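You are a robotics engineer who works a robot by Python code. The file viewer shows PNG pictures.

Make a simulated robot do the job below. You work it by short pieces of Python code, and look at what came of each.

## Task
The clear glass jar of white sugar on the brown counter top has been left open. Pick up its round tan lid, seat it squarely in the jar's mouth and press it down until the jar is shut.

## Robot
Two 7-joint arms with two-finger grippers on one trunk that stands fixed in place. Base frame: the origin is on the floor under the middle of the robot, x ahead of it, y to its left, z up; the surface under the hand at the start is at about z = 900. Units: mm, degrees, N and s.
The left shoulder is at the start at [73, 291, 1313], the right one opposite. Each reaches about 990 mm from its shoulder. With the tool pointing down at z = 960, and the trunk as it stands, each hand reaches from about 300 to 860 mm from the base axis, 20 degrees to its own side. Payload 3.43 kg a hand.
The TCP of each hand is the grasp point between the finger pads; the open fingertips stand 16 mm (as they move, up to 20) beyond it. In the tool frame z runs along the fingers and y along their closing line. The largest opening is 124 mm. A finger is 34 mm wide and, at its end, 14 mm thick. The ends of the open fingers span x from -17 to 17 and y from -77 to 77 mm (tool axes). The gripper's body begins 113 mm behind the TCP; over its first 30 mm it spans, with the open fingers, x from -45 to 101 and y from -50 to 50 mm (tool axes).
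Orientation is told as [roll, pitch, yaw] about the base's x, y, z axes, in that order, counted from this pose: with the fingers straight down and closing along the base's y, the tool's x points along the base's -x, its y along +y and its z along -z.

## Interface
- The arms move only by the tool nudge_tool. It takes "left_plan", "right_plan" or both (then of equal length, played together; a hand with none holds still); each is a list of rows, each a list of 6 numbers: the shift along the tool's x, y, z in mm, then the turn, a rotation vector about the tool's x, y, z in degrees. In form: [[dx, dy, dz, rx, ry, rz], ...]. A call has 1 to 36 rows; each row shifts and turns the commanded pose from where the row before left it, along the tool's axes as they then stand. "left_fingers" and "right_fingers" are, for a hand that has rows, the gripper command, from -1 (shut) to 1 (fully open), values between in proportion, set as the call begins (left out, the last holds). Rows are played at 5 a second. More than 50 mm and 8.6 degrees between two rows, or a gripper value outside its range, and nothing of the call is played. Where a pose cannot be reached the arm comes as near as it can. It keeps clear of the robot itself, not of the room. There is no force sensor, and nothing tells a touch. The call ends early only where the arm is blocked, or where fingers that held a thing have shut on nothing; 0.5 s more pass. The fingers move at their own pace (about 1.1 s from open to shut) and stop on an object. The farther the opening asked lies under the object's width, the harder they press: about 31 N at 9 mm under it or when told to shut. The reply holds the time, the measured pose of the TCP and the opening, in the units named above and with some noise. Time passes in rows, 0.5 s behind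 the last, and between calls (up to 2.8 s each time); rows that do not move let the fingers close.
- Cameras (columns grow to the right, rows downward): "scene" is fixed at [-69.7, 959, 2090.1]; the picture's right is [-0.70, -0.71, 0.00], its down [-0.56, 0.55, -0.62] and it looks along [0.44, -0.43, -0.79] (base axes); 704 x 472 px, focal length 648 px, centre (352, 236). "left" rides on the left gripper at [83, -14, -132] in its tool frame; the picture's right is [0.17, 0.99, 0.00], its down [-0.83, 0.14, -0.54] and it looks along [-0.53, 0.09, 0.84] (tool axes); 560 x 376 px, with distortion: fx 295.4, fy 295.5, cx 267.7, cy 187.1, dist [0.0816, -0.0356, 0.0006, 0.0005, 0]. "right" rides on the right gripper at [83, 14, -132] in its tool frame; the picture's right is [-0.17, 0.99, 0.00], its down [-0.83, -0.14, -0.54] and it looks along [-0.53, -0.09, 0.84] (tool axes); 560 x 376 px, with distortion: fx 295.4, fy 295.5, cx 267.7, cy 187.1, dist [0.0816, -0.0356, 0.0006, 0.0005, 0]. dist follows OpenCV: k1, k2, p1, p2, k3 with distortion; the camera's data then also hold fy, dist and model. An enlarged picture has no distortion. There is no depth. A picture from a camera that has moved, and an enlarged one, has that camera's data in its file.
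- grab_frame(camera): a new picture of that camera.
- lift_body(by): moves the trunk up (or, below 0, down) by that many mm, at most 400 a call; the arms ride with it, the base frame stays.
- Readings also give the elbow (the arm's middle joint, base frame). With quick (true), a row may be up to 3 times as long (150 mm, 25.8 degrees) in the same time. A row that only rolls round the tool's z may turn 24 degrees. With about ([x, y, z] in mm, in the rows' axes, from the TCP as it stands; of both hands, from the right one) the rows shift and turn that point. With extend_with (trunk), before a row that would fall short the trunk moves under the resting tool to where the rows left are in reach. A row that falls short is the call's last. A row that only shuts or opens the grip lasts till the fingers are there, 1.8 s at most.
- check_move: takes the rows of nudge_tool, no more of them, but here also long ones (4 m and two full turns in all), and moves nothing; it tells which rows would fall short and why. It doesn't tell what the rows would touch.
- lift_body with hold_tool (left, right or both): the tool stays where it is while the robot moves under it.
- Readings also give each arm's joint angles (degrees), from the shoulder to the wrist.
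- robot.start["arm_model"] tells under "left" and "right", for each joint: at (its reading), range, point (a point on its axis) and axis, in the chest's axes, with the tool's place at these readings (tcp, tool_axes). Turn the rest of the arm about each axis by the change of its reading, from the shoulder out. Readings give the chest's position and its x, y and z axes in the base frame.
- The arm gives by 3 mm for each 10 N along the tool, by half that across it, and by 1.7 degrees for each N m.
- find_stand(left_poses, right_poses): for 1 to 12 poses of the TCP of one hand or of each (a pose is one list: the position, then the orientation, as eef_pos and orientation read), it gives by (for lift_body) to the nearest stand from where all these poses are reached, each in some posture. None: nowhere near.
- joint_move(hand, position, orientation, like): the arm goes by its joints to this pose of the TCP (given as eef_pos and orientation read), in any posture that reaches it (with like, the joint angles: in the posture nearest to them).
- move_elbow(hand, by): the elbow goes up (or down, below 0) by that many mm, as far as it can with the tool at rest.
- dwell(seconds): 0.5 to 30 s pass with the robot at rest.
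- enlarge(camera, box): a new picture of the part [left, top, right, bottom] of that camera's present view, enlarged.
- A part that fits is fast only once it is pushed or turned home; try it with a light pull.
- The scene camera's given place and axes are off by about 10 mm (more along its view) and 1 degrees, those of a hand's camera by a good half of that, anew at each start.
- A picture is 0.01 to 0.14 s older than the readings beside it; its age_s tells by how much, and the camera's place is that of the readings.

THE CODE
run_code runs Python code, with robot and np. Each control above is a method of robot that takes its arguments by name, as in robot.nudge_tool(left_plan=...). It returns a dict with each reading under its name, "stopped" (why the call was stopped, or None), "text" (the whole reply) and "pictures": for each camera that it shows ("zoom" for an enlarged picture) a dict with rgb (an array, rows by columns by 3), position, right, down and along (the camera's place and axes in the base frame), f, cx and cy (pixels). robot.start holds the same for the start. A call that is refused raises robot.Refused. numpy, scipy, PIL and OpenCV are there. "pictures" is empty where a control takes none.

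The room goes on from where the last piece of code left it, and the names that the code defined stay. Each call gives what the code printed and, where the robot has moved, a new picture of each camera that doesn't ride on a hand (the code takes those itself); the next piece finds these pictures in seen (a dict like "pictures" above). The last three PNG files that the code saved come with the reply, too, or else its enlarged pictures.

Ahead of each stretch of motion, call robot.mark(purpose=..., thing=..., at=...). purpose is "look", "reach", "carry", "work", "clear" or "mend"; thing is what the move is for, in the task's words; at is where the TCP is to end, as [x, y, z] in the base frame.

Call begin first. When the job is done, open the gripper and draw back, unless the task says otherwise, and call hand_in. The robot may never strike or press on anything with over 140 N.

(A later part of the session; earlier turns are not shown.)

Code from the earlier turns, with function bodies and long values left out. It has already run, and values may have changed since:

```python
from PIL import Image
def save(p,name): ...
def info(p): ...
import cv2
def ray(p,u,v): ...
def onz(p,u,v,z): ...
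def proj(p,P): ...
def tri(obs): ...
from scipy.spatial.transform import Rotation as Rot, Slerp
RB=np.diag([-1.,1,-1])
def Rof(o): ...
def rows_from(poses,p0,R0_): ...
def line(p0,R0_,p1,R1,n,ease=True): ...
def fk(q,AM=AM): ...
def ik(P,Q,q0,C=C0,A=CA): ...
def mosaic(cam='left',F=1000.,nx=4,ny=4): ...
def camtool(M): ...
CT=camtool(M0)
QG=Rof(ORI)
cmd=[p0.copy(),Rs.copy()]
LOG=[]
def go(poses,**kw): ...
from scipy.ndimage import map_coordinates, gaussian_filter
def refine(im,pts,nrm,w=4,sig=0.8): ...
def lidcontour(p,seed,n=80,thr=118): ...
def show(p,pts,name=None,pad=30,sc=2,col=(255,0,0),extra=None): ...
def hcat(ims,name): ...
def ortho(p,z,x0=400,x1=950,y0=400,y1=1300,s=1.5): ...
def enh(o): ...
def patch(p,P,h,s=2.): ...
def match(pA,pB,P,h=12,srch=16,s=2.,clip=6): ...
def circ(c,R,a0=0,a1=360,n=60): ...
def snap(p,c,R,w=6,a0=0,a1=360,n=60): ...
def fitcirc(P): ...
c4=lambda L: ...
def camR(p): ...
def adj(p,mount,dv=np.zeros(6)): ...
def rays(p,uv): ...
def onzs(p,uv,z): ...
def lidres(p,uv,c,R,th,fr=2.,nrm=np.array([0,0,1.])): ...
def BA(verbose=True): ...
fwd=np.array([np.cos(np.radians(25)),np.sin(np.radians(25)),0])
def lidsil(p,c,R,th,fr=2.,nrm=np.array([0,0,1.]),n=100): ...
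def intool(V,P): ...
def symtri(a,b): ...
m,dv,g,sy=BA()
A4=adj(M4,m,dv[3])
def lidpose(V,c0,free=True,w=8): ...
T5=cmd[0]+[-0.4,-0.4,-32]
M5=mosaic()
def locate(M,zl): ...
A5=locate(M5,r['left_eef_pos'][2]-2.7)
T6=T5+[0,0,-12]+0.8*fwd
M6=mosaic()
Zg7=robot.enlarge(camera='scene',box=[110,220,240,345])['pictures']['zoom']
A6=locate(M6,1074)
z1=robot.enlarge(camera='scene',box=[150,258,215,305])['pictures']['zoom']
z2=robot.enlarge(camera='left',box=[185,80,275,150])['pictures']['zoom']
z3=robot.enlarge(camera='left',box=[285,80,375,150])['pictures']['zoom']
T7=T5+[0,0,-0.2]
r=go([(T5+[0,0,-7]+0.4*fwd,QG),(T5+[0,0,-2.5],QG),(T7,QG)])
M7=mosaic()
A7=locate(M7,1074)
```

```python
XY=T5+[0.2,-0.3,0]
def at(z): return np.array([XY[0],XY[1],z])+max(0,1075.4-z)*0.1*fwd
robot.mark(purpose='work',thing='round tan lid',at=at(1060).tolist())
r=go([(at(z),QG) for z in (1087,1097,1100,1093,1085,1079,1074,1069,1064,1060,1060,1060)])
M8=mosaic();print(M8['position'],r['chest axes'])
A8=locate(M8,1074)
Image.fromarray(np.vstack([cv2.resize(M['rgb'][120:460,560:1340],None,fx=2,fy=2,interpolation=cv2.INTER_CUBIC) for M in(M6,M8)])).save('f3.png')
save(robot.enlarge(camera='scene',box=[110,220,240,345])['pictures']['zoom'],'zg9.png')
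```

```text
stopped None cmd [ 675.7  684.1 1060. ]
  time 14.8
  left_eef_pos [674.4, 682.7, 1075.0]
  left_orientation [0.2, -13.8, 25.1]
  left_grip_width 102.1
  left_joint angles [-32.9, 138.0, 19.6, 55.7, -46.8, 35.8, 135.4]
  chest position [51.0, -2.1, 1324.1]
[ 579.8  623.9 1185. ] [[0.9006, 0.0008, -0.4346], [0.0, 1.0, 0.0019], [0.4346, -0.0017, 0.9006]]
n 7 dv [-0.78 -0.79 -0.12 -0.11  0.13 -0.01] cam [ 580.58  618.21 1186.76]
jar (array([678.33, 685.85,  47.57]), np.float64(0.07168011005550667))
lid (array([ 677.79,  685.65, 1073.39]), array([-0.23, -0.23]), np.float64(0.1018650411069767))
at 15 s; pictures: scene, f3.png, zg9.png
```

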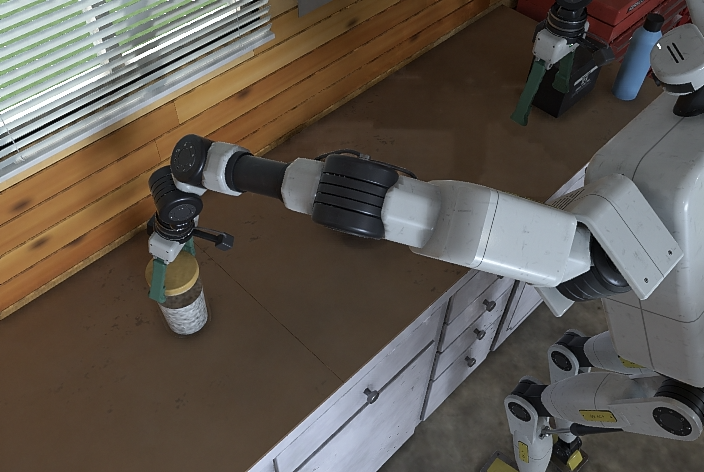

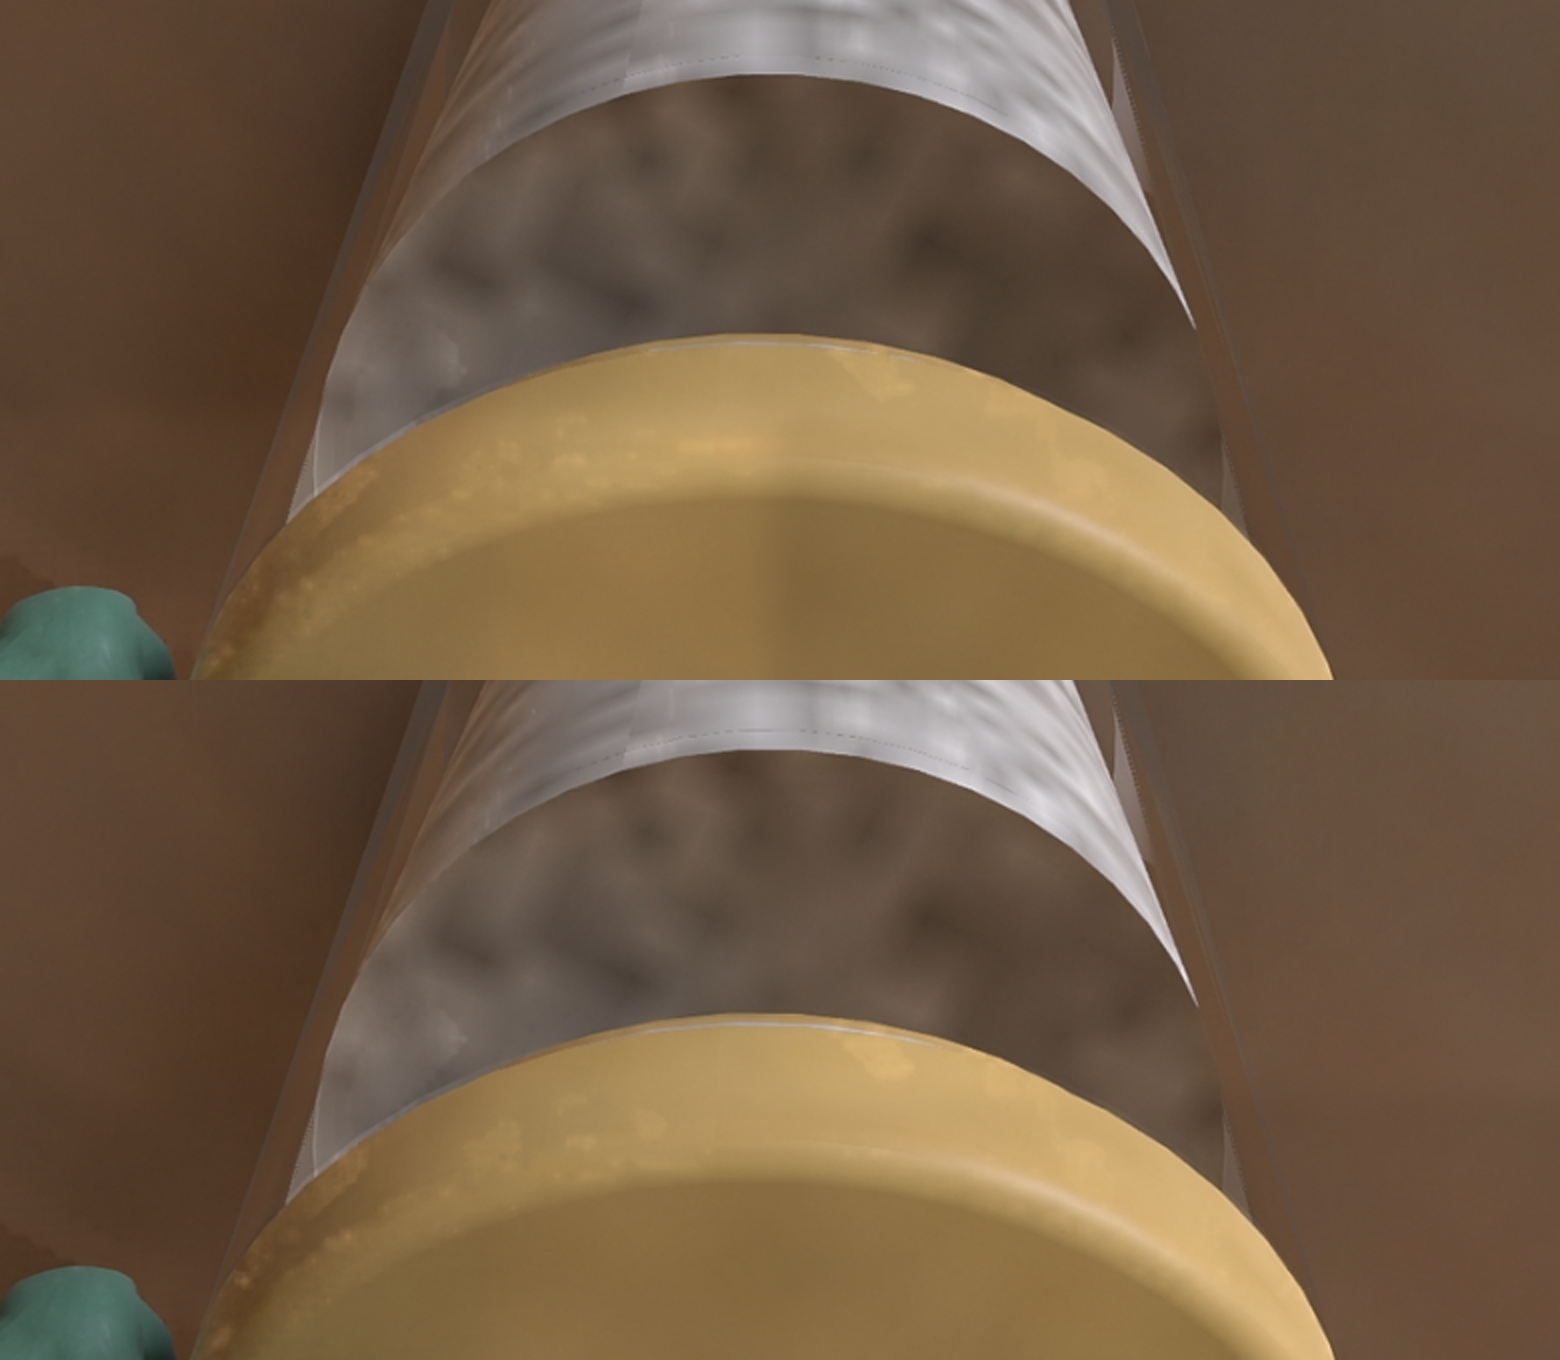

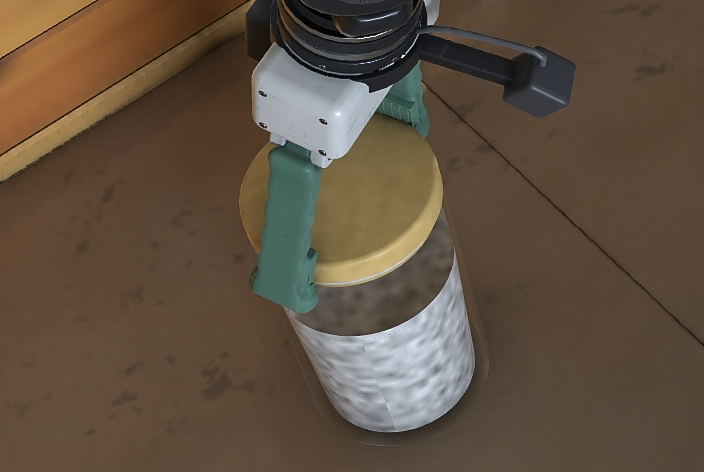

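```python
robot.mark(purpose='work',thing='round tan lid',at=at(1076.6).tolist())
r=go([(at(z),QG) for z in (1063,1066.5,1070,1072.5,1074.3,1075.5,1076.2,1076.6)])
M9=mosaic();print(M9['position'],r['chest axes'])
A9=locate(M9,1074)
Image.fromarray(np.vstack([cv2.resize(M['rgb'][120:420,560:1340],None,fx=2,fy=2,interpolation=cv2.INTER_CUBIC) for M in(M8,M9)])).save('f4.png')
for c,_,rr in LOG: print(c,rr['left_eef_pos'],rr['chest position'],rr['chest axes'][2])
```

```text
stopped None cmd [ 674.3  683.5 1076.6]
  time 16.5
  left_eef_pos [674.5, 682.7, 1075.1]
  left_orientation [0.2, -13.1, 25.2]
  left_grip_width 102.1
  left_joint angles [-32.2, 138.1, 19.4, 56.2, -47.4, 36.2, 135.2]
  chest position [54.0, -0.1, 1323.5]
[ 580.9  624.8 1186. ] [[0.8993, -0.0001, -0.4374], [0.0, 1.0, -0.0003], [0.4374, 0.0003, 0.8993]]
n 7 dv [-0.61 -1.05  0.33 -0.11 -0.02 -0.04] cam [ 581.87  618.86 1188.21]
jar (array([678.49, 685.91,  47.57]), np.float64(0.10000604041691474))
lid (array([ 677.93,  685.76, 1073.56]), array([-0.24, -0.08]), np.float64(0.09127892692615203))
[ 497.  803. 1060.] [499.1, 804.2, 1061.3] [53.7, -0.4, 1321.5] [0.4388, 0.0001, 0.8986]
[527.87 809.19 921.65] [528.5, 808.0, 921.0] [53.8, -0.4, 1321.5] [0.4389, 0.0001, 0.8986]
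[528.44 810.34 921.15] [529.3, 809.8, 921.5] [53.7, -0.5, 1321.5] [0.4388, 0.0, 0.8986]
[ 674.5   684.19 1110.  ] [673.8, 684.1, 1110.1] [54.7, -0.8, 1322.7] [0.4372, 0.0, 0.8994]
[ 674.1   683.79 1078.  ] [674.0, 683.8, 1077.9] [54.8, -0.8, 1322.7] [0.4374, 0.0, 0.8993]
[ 674.82  684.12 1066.  ] [673.9, 683.5, 1075.3] [51.3, -2.8, 1323.4] [0.4354, -0.0014, 0.9002]
[ 674.1   683.79 1077.8 ] [674.1, 683.6, 1078.2] [53.2, 0.1, 1323.2] [0.4373, 0.0, 0.8993]
[ 675.69  684.14 1060.  ] [674.4, 682.7, 1075.0] [51.0, -2.1, 1324.1] [0.4346, -0.0017, 0.9006]
[ 674.3   683.49 1076.6 ] [674.5, 682.7, 1075.1] [54.0, -0.1, 1323.5] [0.4374, 0.0003, 0.8993]
at 17 s; pictures: scene, f4.png
```

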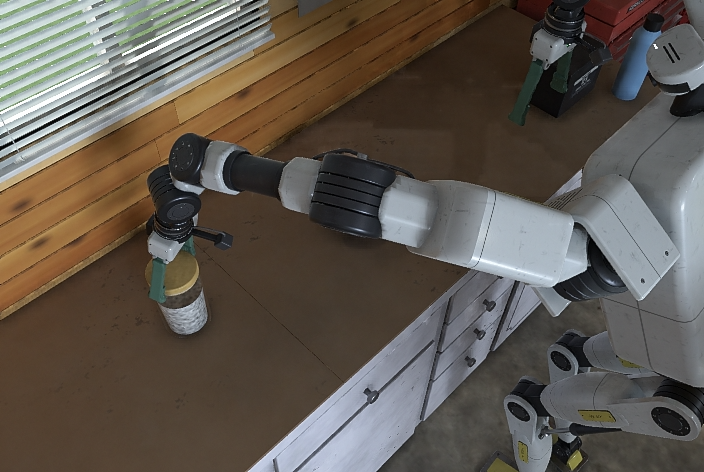

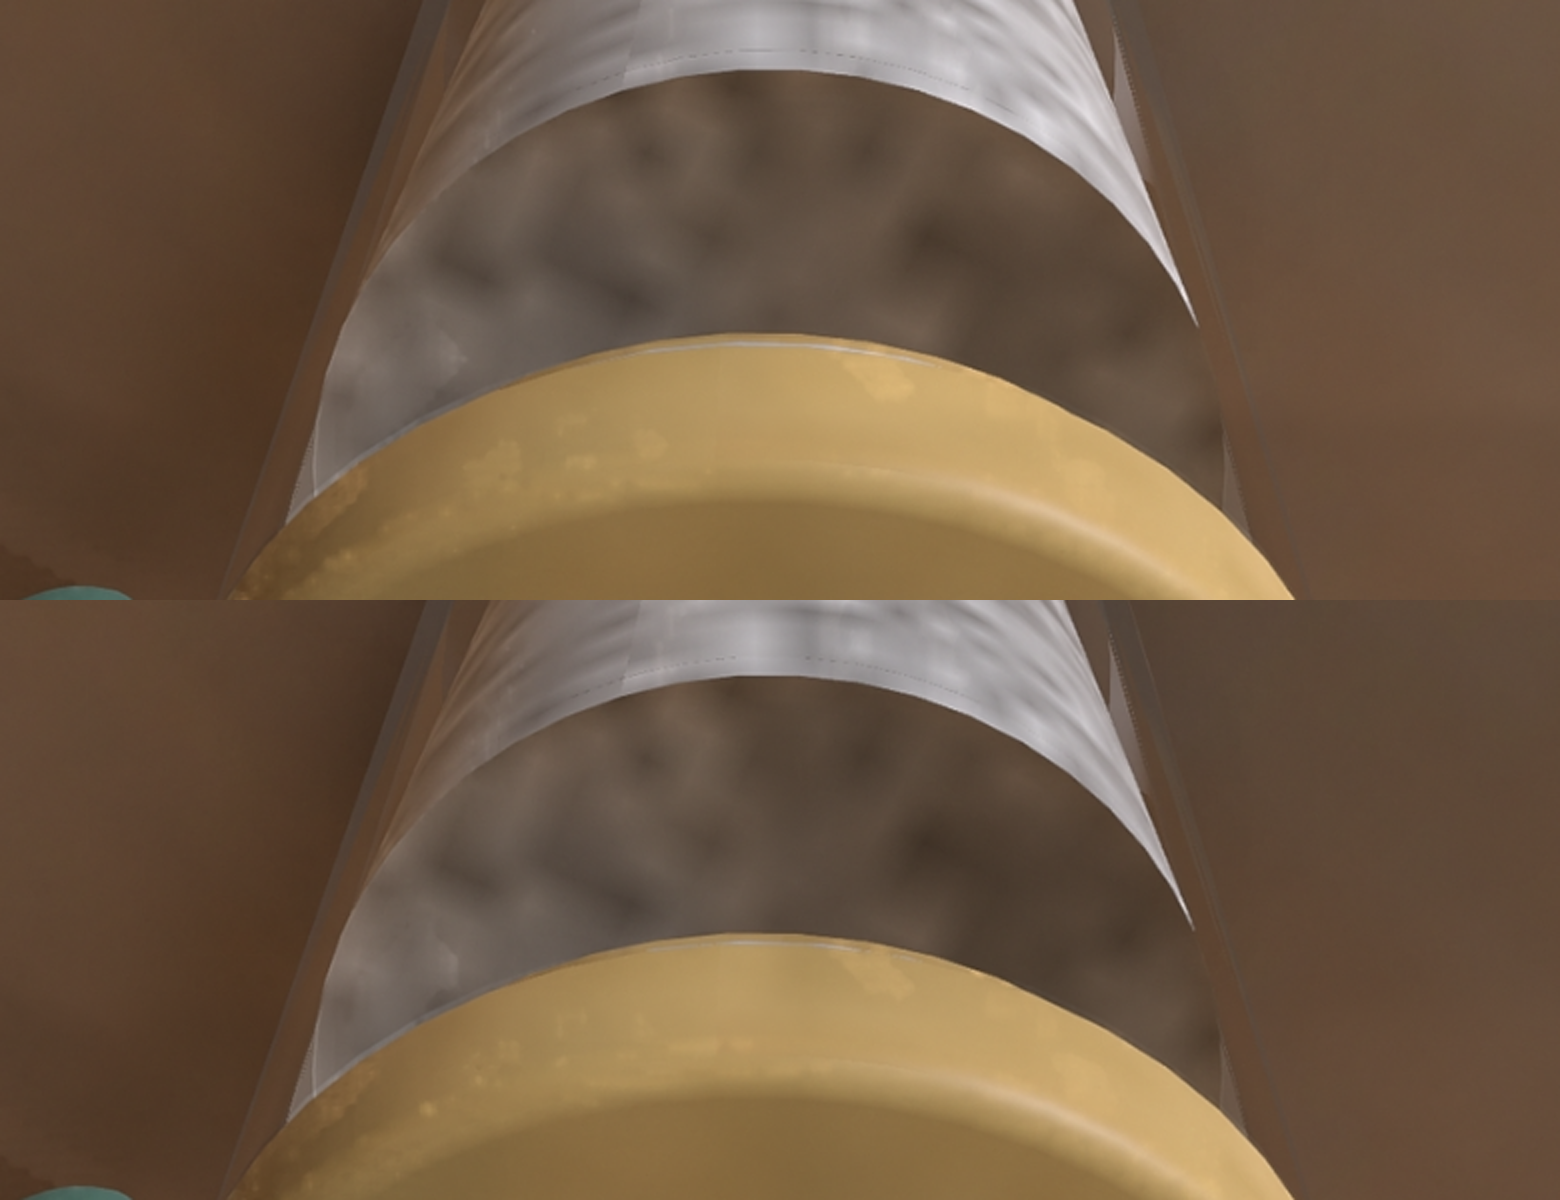

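```python
robot.mark(purpose='work',thing='round tan lid',at=at(1078.2).tolist())
r=go([(at(z),QG) for z in (1077.4,1078.2)])
M10=mosaic();print(M10['position'],r['chest axes'])
A10=locate(M10,1074)
Image.fromarray(np.vstack([cv2.resize(M['rgb'][120:420,560:1340],None,fx=2,fy=2,interpolation=cv2.INTER_CUBIC) for M in(M7,M10)])).save('f5.png')
```

```text
stopped None cmd [ 674.3  683.5 1078.2]
  time 17.2
  left_eef_pos [675.7, 683.0, 1079.9]
  left_orientation [0.0, -13.1, 25.0]
  left_grip_width 102.1
  left_joint angles [-32.0, 138.1, 19.3, 55.9, -47.5, 36.7, 135.0]
  chest position [54.0, -0.4, 1323.6]
[ 579.4  624.4 1189. ] [[0.8993, 0.0, -0.4373], [0.0, 1.0, -0.0001], [0.4373, 0.0001, 0.8993]]
n 7 dv [ 0.23  0.01  0.25 -0.15 -0.01 -0.03] cam [ 581.19  619.52 1191.14]
jar (array([677.73, 685.88,  47.33]), np.float64(0.09148061610688529))
lid (array([ 677.8 ,  685.8 , 1076.44]), array([-0.37,  0.05]), np.float64(0.09753511759737732))
at 17 s; pictures: scene, f5.png
```

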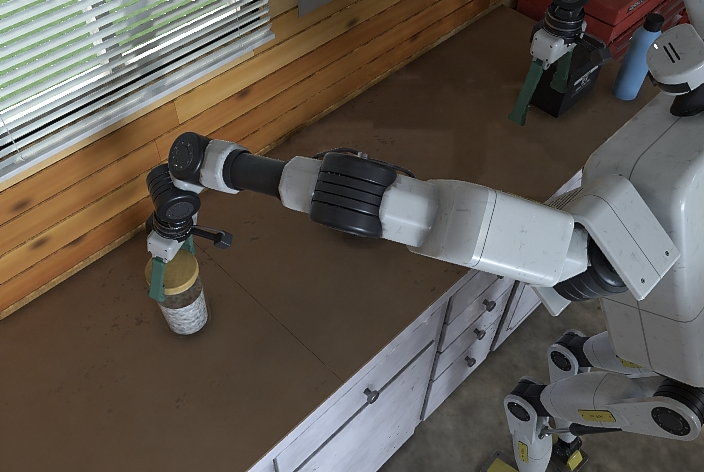

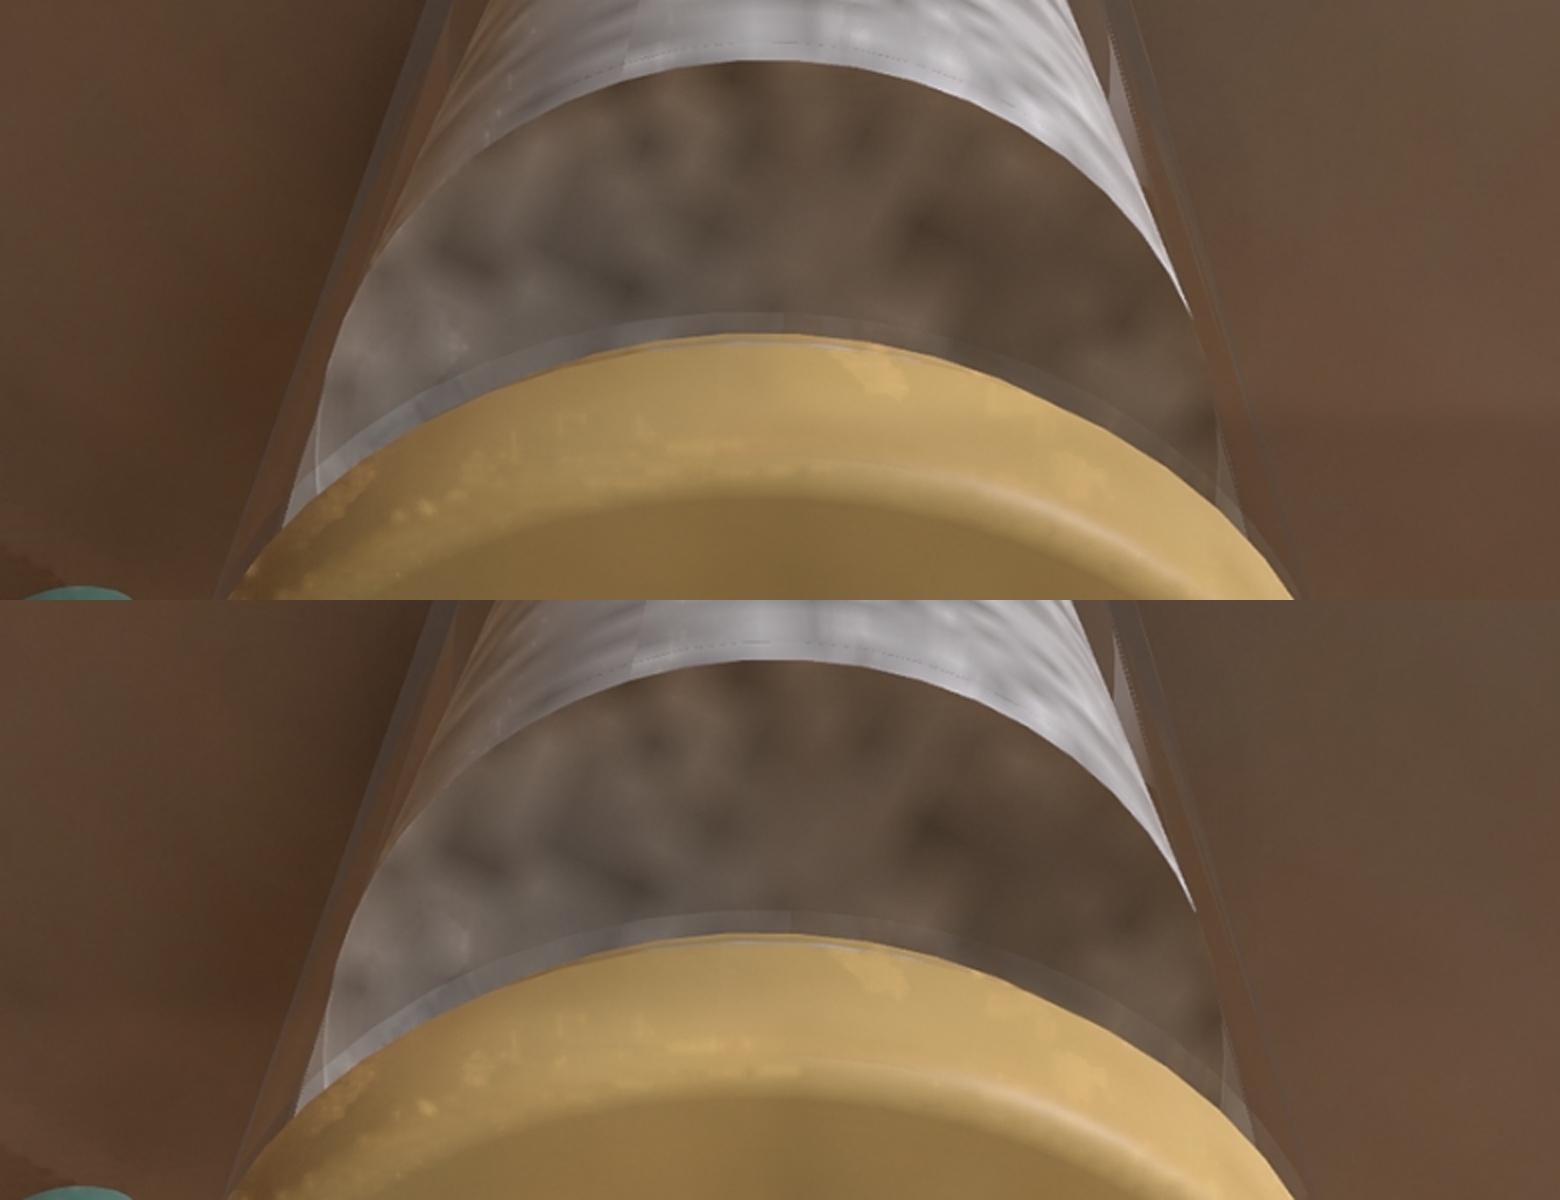

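```python
def at(z): return np.array([XY[0],XY[1],z])+max(0,1075.4-z)*0.08*fwd
robot.mark(purpose='work',thing='round tan lid',at=at(1051).tolist())
r=go([(at(z),QG) for z in (1087,1097,1100,1093,1085,1079,1074,1068,1062,1057,1053,1051,1051)])
M11=mosaic();print(M11['position'],r['chest axes'])
A11=locate(M11,1074)
Image.fromarray(np.vstack([cv2.resize(M['rgb'][120:460,560:1340],None,fx=2,fy=2,interpolation=cv2.INTER_CUBIC) for M in(M8,M11)])).save('f6.png')
Zg11=robot.enlarge(camera='scene',box=[110,220,240,345])['pictures']['zoom'];save(Zg11,'zg11.png')
def edges(im):
    im=np.asarray(im)[...,:3]
    # lid's near lower edge, lid's right edge, sugar's near top edge, sugar's foot
    out=[]
    for (x0,x1,y0,y1) in[(330,440,215,292),(310,455,300,345),(335,470,385,438)]:
        a=np.asarray(Zg7['rgb']).astype(np.float32);b=im.astype(np.float32)
        f=lambda I:gaussian_filter(I.mean(2),1)[y0:y1,x0:x1]
        W=np.eye(2,3,dtype=np.float32);_,W=cv2.findTransformECC(f(a),f(b),W,cv2.MOTION_TRANSLATION);out.append(W[:,2].round(2))
    return out
for n in('zg6','zg8','zg9','zg11'):print(n,edges(Image.open(n+'.png')))
```

```text
stopped None cmd [ 676.1  684.3 1051. ]
  time 20.0
  left_eef_pos [675.1, 683.0, 1073.3]
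  left_orientation [0.2, -14.4, 25.5]
  left_grip_width 102.8
  left_joint angles [-33.4, 137.7, 20.4, 55.7, -46.7, 34.8, 135.6]
  chest position [48.6, -2.7, 1324.0]
[ 577.3  623.5 1181.6] [[0.9011, 0.0011, -0.4336], [0.0, 1.0, 0.0026], [0.4336, -0.0024, 0.9011]]
n 6 dv [ 0.58 -0.85 -0.67 -0.12 -0.09 -0.  ] cam [ 579.45  617.75 1182.8 ]
jar (array([677.63, 686.03,  47.34]), np.float64(0.07416519216170059))
lid (array([ 677.16,  686.07, 1073.47]), array([-0.3 , -0.13]), np.float64(0.08177410157355525))
zg6 [array([-1.95, -2.22], dtype=float32), array([0.06, 0.03], dtype=float32), array([-0.01,  0.03], dtype=float32)]
zg8 [array([-1.85, -2.22], dtype=float32), array([-0.04, -0.02], dtype=float32), array([-0.07, -0.01], dtype=float32)]
zg9 [array([-0.12, -0.27], dtype=float32), array([-0.07, -0.15], dtype=float32), array([-0.11, -0.09], dtype=float32)]
zg11 [array([-0.21, -0.36], dtype=float32), array([-0.18, -0.27], dtype=float32), array([-0.3 , -0.17], dtype=float32)]
at 20 s; pictures: scene, f6.png, zg11.png
```

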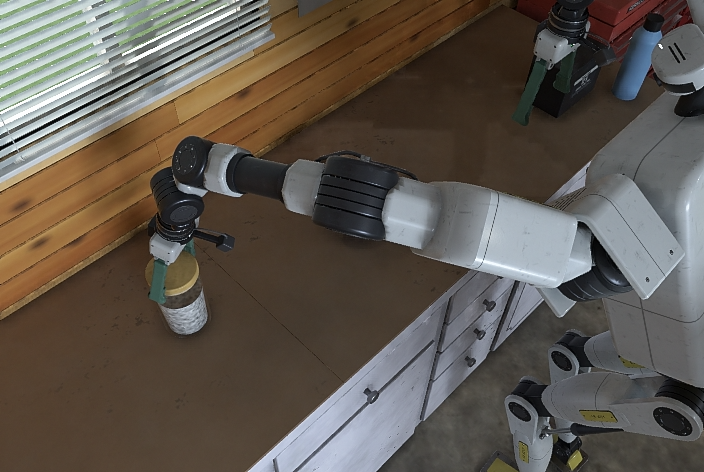

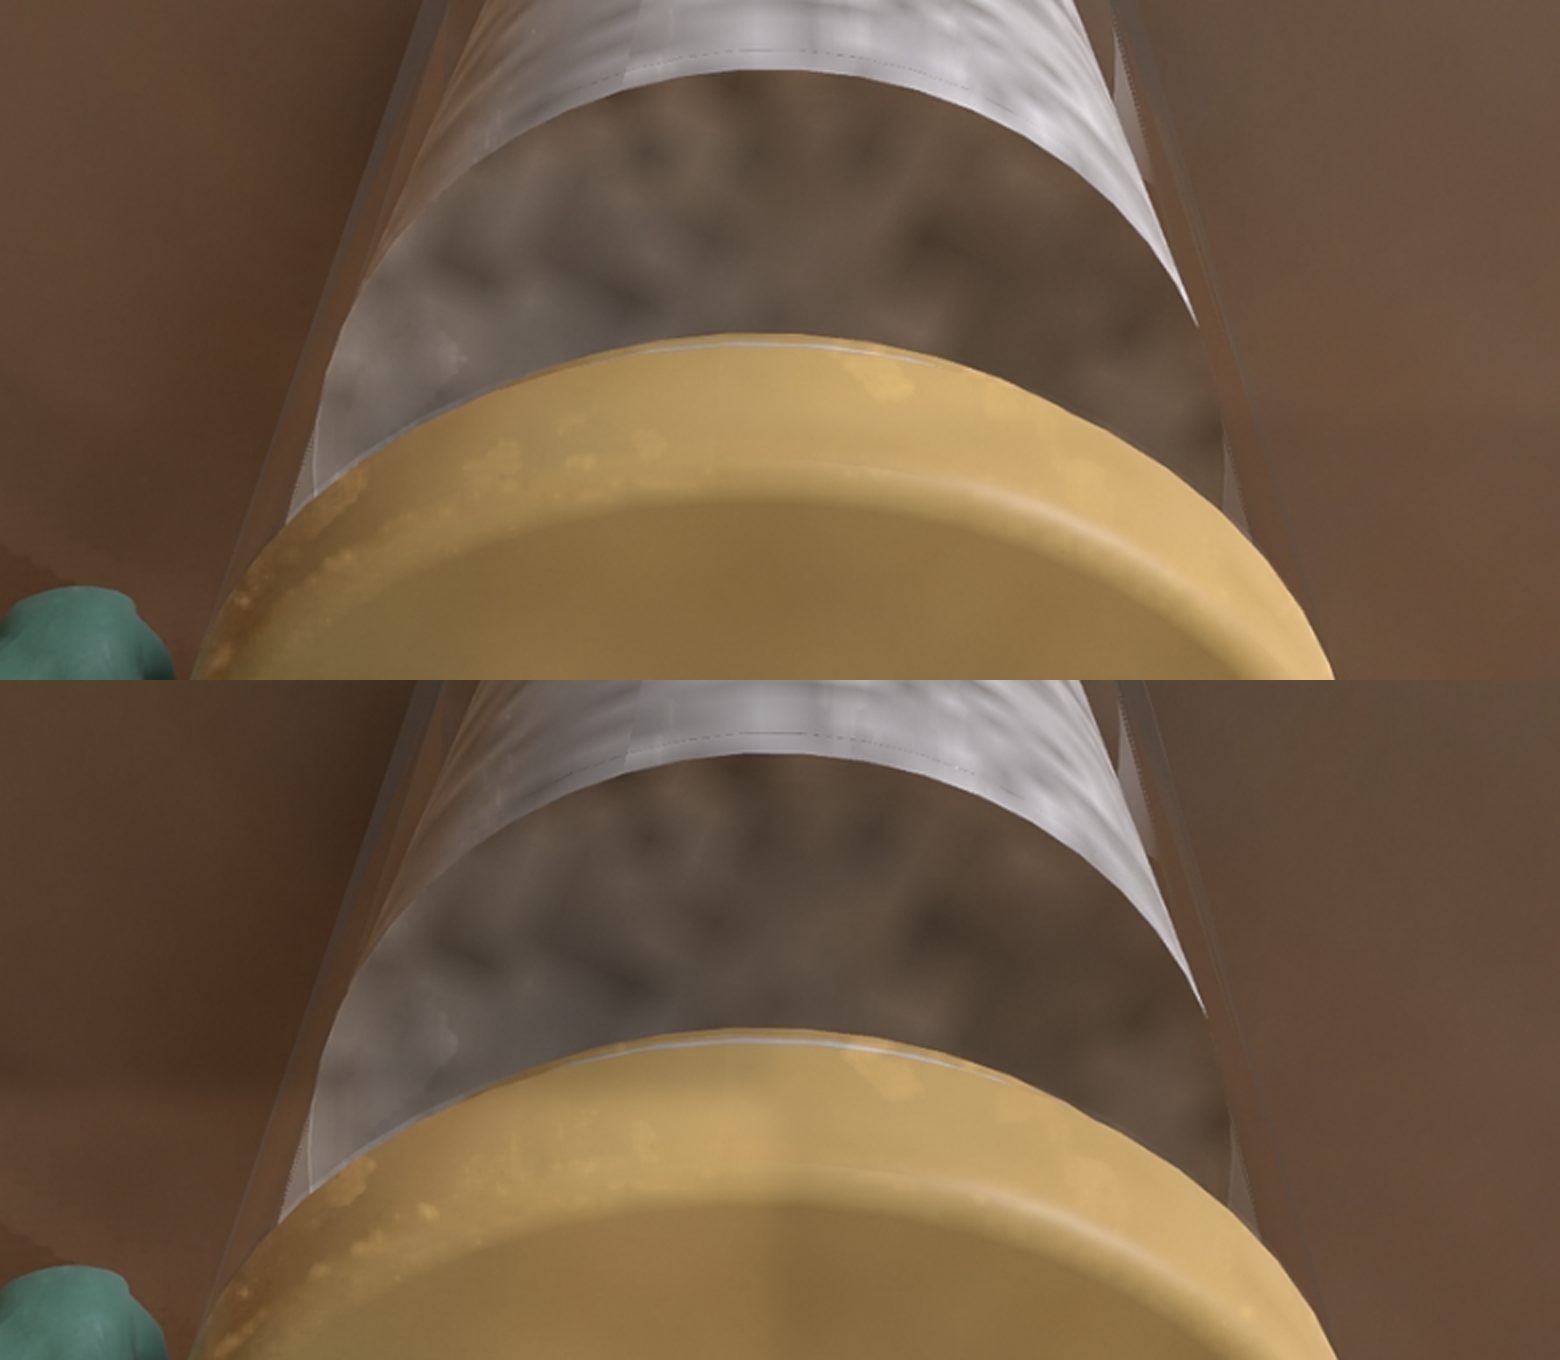

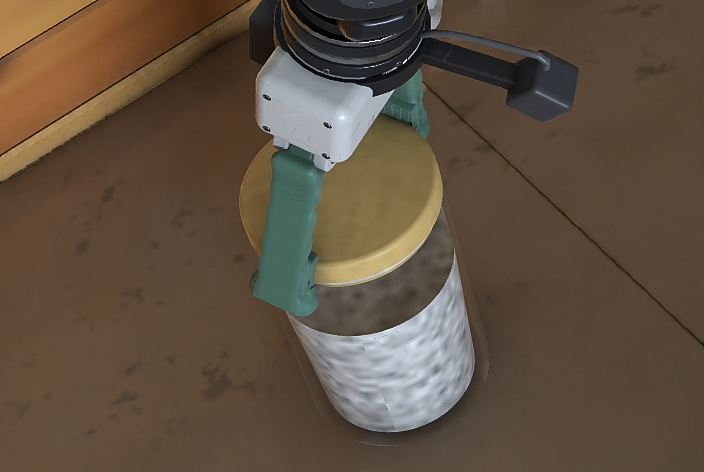

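```python
M12=mosaic();A12=locate(M12,1074);ct=adj(CT,m)
def toolpose(A):
    R=camR(A)@camR(ct).T;return A['position']-R@ct['position'],R
LT={}
for n,A in dict(A4=A4,A5=A5,A6=A6,A7=A7,A8=A8,A9=A9,A10=A10,A11=A11,A12=A12).items():
    p,R=toolpose(A);c=lidpose(A,[g[6],g[7],p[2]-2],False,w=14)[0];LT[n]=(R.T@(c-p),c)
    print(n,'tool',p,Rot.from_matrix(R@RB).as_euler('xyz',degrees=True),'lid',c,'in tool',LT[n][0])
```

```text
n 6 dv [ 0.79 -1.02 -0.61 -0.1  -0.06  0.01] cam [ 579.65  617.58 1182.85]
jar (array([677.75, 685.94,  47.35]), np.float64(0.09459367701073162))
lid (array([ 677.3 ,  685.95, 1073.5 ]), array([-0.27, -0.13]), np.float64(0.08851300615987945))
A4 tool [ 674.64  684.04 1110.37] [ -0.25 -12.92  25.06] lid [ 678.29  686.08 1107.6 ] in tool [-3.45  0.32  3.63]
A5 tool [ 673.94  684.32 1079.12] [ -0.35 -12.86  25.04] lid [ 677.63  686.27 1076.4 ] in tool [-3.46  0.23  3.58]
A6 tool [ 673.72  683.79 1076.3 ] [ -0.05 -13.27  25.02] lid [ 677.33  685.82 1073.71] in tool [-3.42  0.32  3.47]
A7 tool [ 674.12  684.22 1078.65] [ -0.09 -13.05  25.02] lid [ 677.72  686.25 1075.94] in tool [-3.4   0.32  3.57]
A8 tool [ 674.21  683.5  1076.24] [  0.12 -13.66  25.12] lid [ 677.75  685.65 1073.6 ] in tool [-3.38  0.44  3.54]
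A9 tool [ 674.37  683.6  1076.43] [  0.13 -13.01  25.09] lid [ 677.92  685.72 1073.71] in tool [-3.39  0.41  3.57]
A10 tool [ 674.17  683.63 1079.4 ] [ -0.12 -13.07  25.  ] lid [ 677.79  685.69 1076.66] in tool [-3.42  0.34  3.61]
A11 tool [ 673.87  683.97 1073.52] [  0.13 -14.29  25.36] lid [ 677.14  685.98 1073.64] in tool [-3.72  0.41  0.83]
A12 tool [ 674.01  683.85 1073.55] [  0.15 -14.27  25.37] lid [ 677.26  685.84 1073.68] in tool [-3.7   0.41  0.81]
at 20 s; pictures: 300_zoom.png, 301_zoom.png, 302_zoom.png
```

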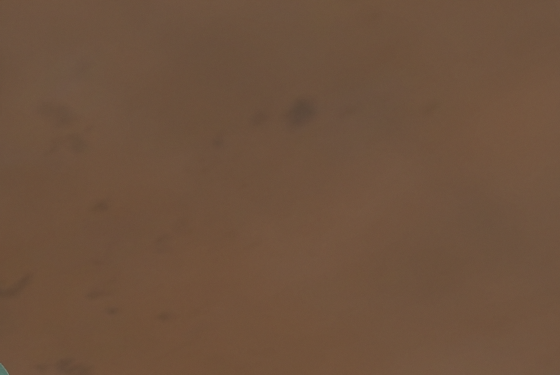

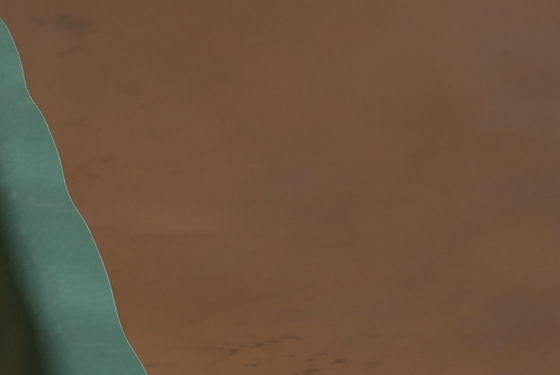

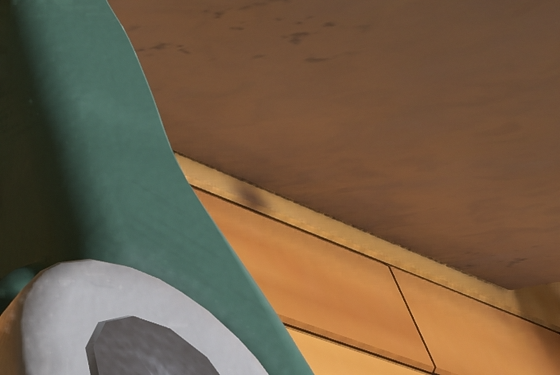

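```python
QN=Rof([0.2,-14.2,25.35]);TN=np.array([674.1,683.65,1073.1])
pa,Ra=cmd[0].copy(),cmd[1].copy();sl=Slerp([0,1],Rot.from_matrix([Ra,QN]))
robot.mark(purpose='work',thing='round tan lid',at=TN.tolist())
r=go([(pa+(TN-pa)*t,sl(t).as_matrix()) for t in(0.2,0.4,0.58,0.73,0.84,0.92,0.96,0.985,1)])
M13=mosaic();A13=locate(M13,1074);print(r['chest axes'])
p,R=toolpose(A13);c=lidpose(A13,[g[6],g[7],1074],False,w=14)[0]
print('tool',p,'minus cmd',p-cmd[0],Rot.from_matrix(R@RB).as_euler('xyz',degrees=True),'lid',c,'in tool',R.T@(c-p))
Image.fromarray(np.vstack([cv2.resize(M['rgb'][120:460,560:1340],None,fx=2,fy=2,interpolation=cv2.INTER_CUBIC) for M in(M11,M13)])).save('f7.png')
Z=robot.enlarge(camera='scene',box=[110,220,240,345])['pictures']['zoom'];print(edges(Z['rgb']))
```

```text
stopped None cmd [ 674.1  683.6 1073.1]
  time 21.8
  left_eef_pos [675.0, 683.0, 1073.2]
  left_orientation [0.3, -14.3, 25.4]
  left_grip_width 102.8
  left_joint angles [-31.8, 137.0, 20.4, 57.8, -47.4, 33.6, 135.6]
  chest position [54.8, 0.5, 1323.1]
n 7 dv [ 0.99 -0.96 -0.49 -0.13 -0.04  0.  ] cam [ 579.75  617.94 1183.07]
jar (array([677.85, 686.07,  47.42]), np.float64(0.06836707492103145))
lid (array([ 677.31,  685.97, 1073.45]), array([-0.43, -0.2 ]), np.float64(0.10639924183734273))
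[[0.8992, -0.0001, -0.4374], [0.0, 1.0, -0.0001], [0.4374, 0.0001, 0.8992]]
tool [ 674.03  683.94 1073.54] minus cmd [-0.07  0.29  0.44] [  0.14 -14.16  25.28] lid [ 677.3   685.93 1073.74] in tool [-3.73  0.39  0.74]
[array([-0.18, -0.34], dtype=float32), array([-0.17, -0.24], dtype=float32), array([-0.28, -0.21], dtype=float32)]
at 22 s; pictures: scene, f7.png
```

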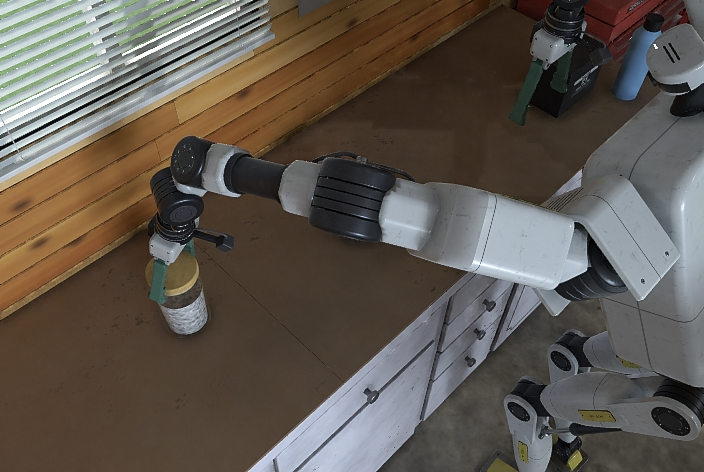

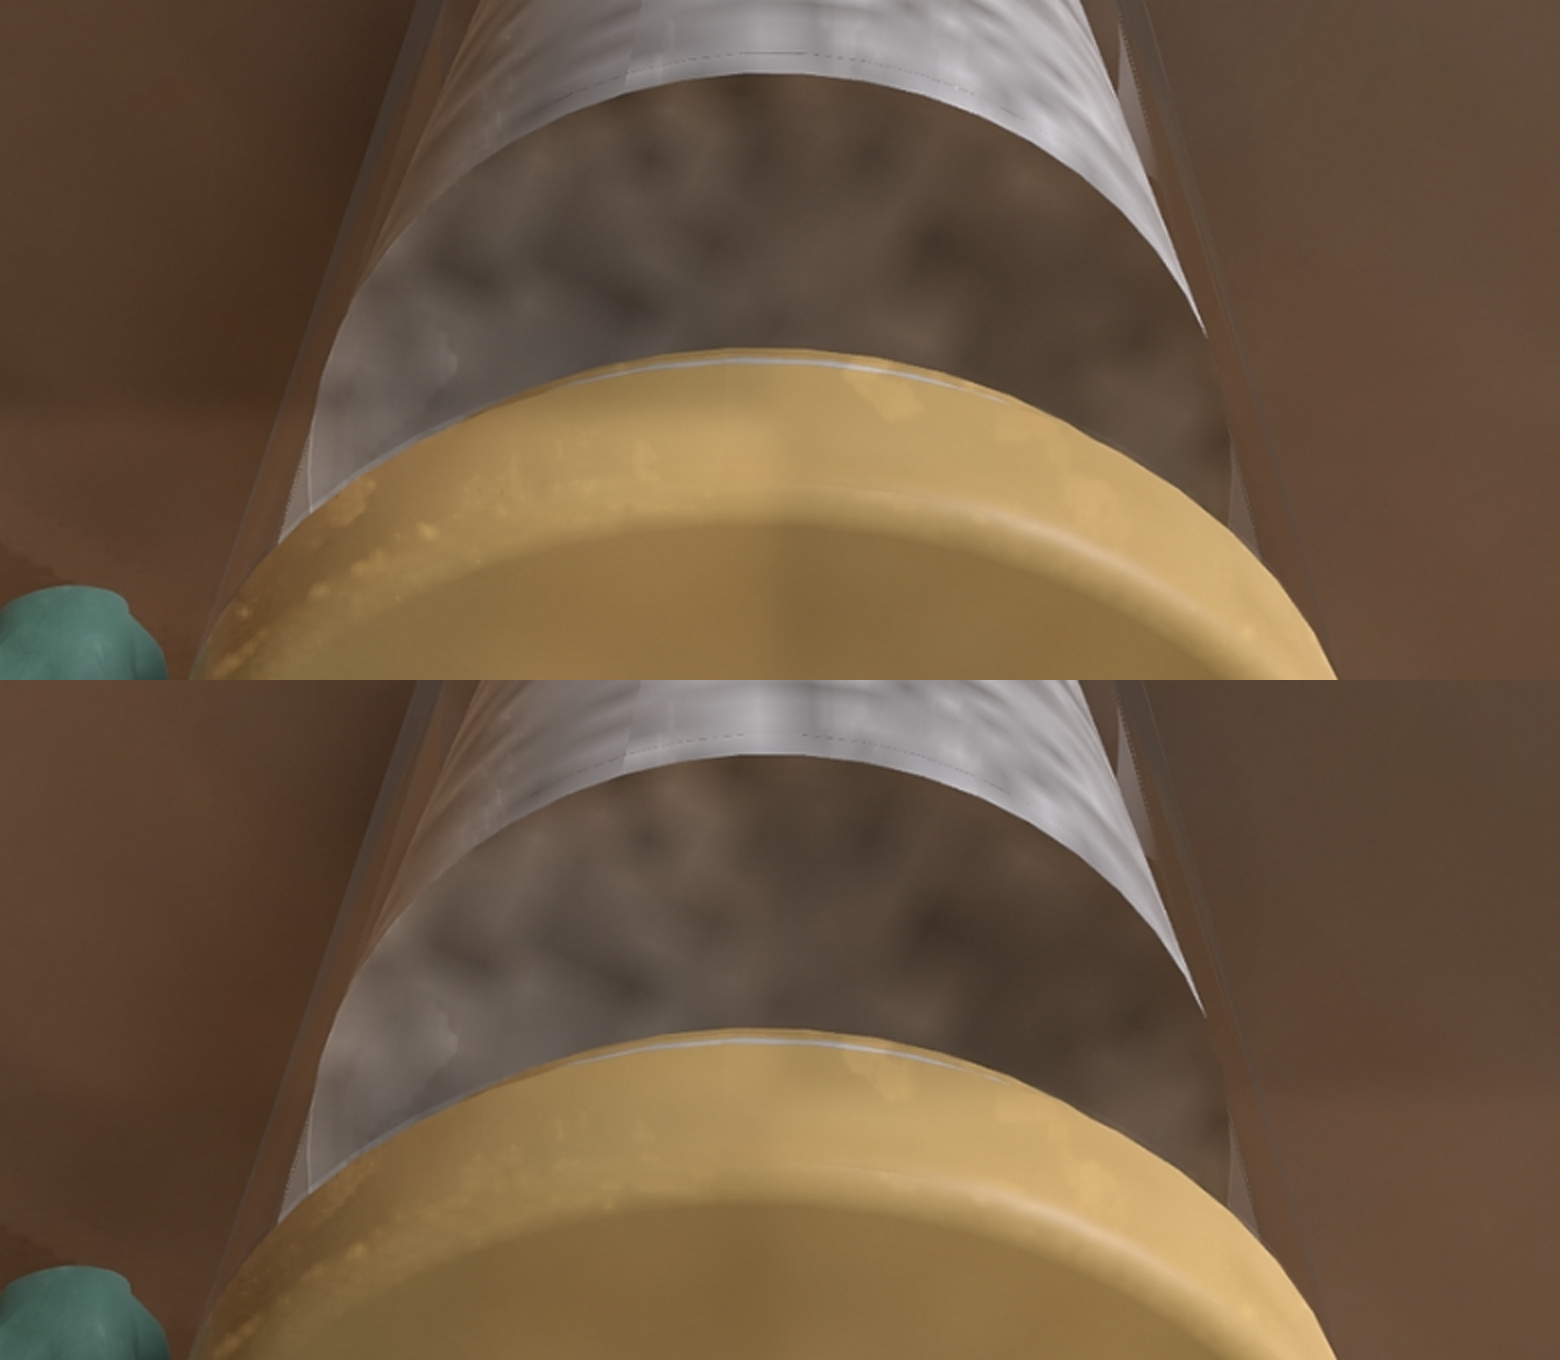

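```python
robot.mark(purpose='clear',thing='round tan lid',at=TN.tolist())
r=robot.nudge_tool(left_plan=[[0,0,0,0,0,0]],left_fingers=1);print(r['stopped'],r['left_eef_pos'],r['left_grip_width'])
M14=mosaic();A14=locate(M14,1074);print(r['chest axes'])
p,R=toolpose(A14);c=lidpose(A14,[g[6],g[7],1074],False,w=14)[0]
print('tool',p,'minus cmd',p-cmd[0],Rot.from_matrix(R@RB).as_euler('xyz',degrees=True),'lid',c,'in tool',R.T@(c-p))
save(M14,'m14.png')
Z=robot.enlarge(camera='scene',box=[110,220,240,345])['pictures']['zoom'];print(edges(Z['rgb']))
```

```text
None [674.3, 683.9, 1073.5] 123.4
n 5 dv [-1.48 -0.11  1.12 -0.15  0.1   0.03] cam [ 580.58  617.59 1184.18]
jar (array([678.12, 685.66,  47.38]), np.float64(0.08564631110247234))
lid (array([ 677.71,  685.57, 1073.24]), array([-0.32, -0.29]), np.float64(0.07945429343796728))
[[0.8993, 0.0, -0.4374], [0.0, 1.0, -0.0001], [0.4374, 0.0001, 0.8993]]
tool [ 674.74  683.78 1074.66] minus cmd [0.64 0.13 1.56] [  0.21 -14.15  25.31] lid [ 677.71  685.59 1073.49] in tool [-3.07  0.37  1.97]
[array([-0.11, -0.36], dtype=float32), array([-0.16, -0.27], dtype=float32), array([-0.31, -0.2 ], dtype=float32)]
at 23 s; pictures: scene, m14.png
```

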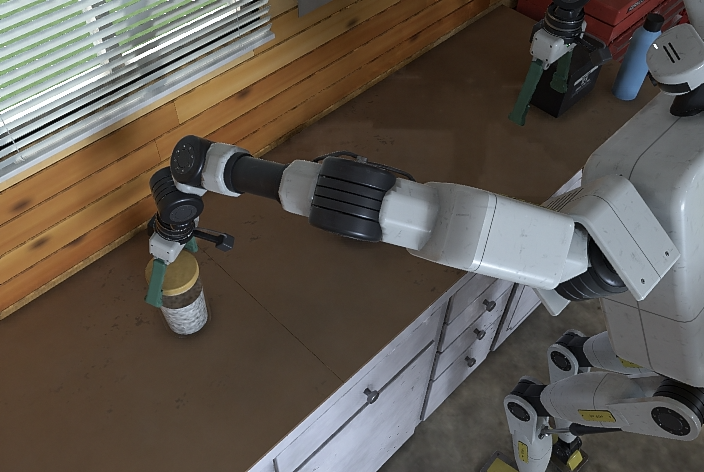

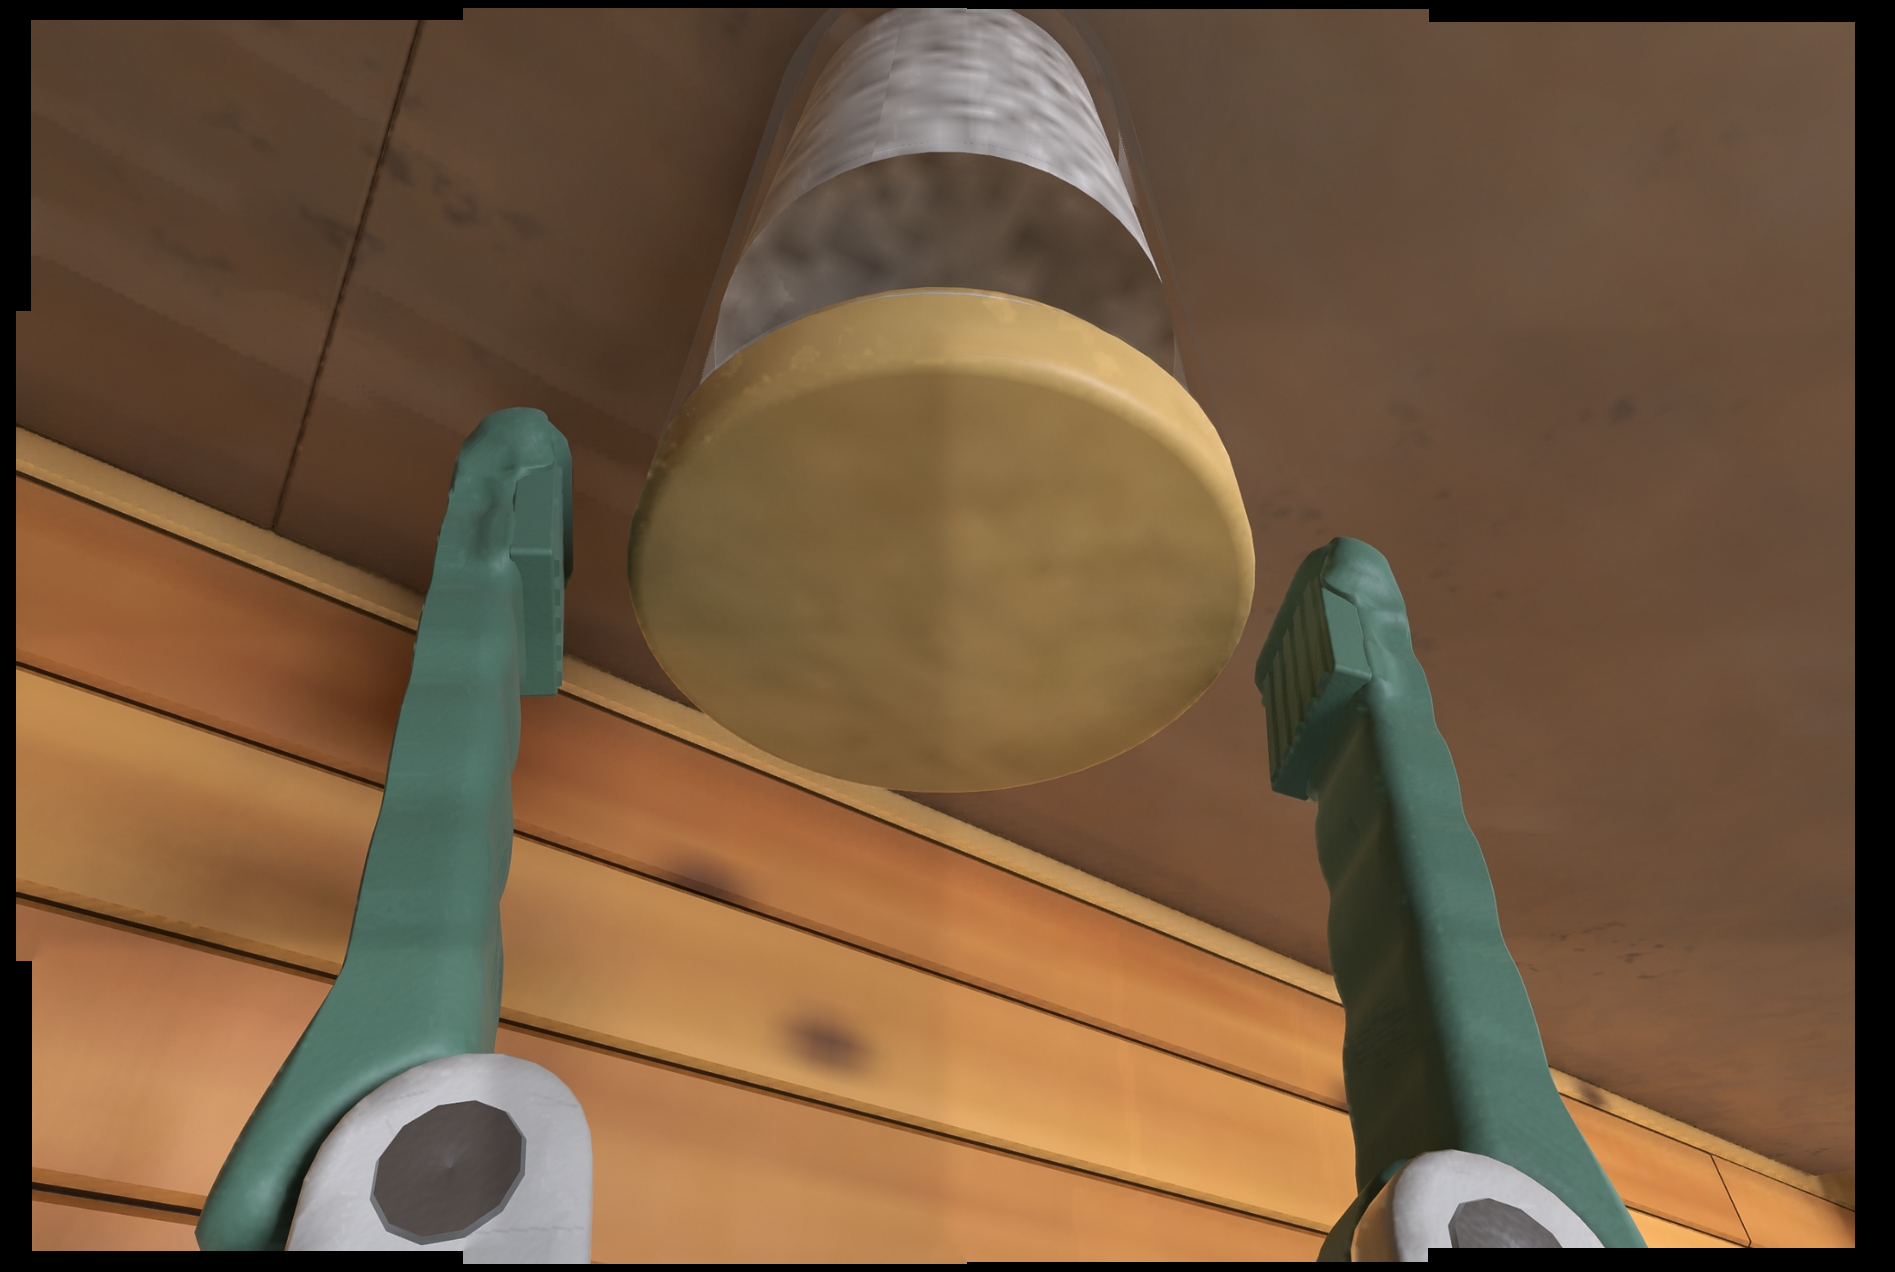

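```python
TE=TN+[0,0,150]-70*fwd
robot.mark(purpose='clear',thing='round tan lid',at=TE.tolist())
r=go([(TN+[0,0,h]-b*fwd,QN) for h,b in[(12,2),(36,9),(68,22),(102,39),(132,57),(150,70)]])
M15=mosaic();save(M15,'m15.png')
Z=robot.enlarge(camera='scene',box=[110,220,240,345])['pictures']['zoom'];save(Z,'zend.png')
A15=adj(M15,m);print(lidpose(A15,[g[6],g[7],1073.5]))
```

```text
stopped None cmd [ 610.7  654.1 1223.1]
  time 24.4
  left_eef_pos [610.9, 655.8, 1221.9]
  left_orientation [0.2, -14.3, 25.4]
  left_grip_width 123.4
  left_joint angles [-6.8, 137.8, 13.8, 72.2, -60.6, 36.3, 133.4]
  chest position [55.3, 0.5, 1322.7]
(array([ 679.49,  686.09, 1073.63]), array([-0.16, -0.12]), np.float64(0.06991146202305587))
at 24 s; pictures: scene, m15.png, zend.png
```

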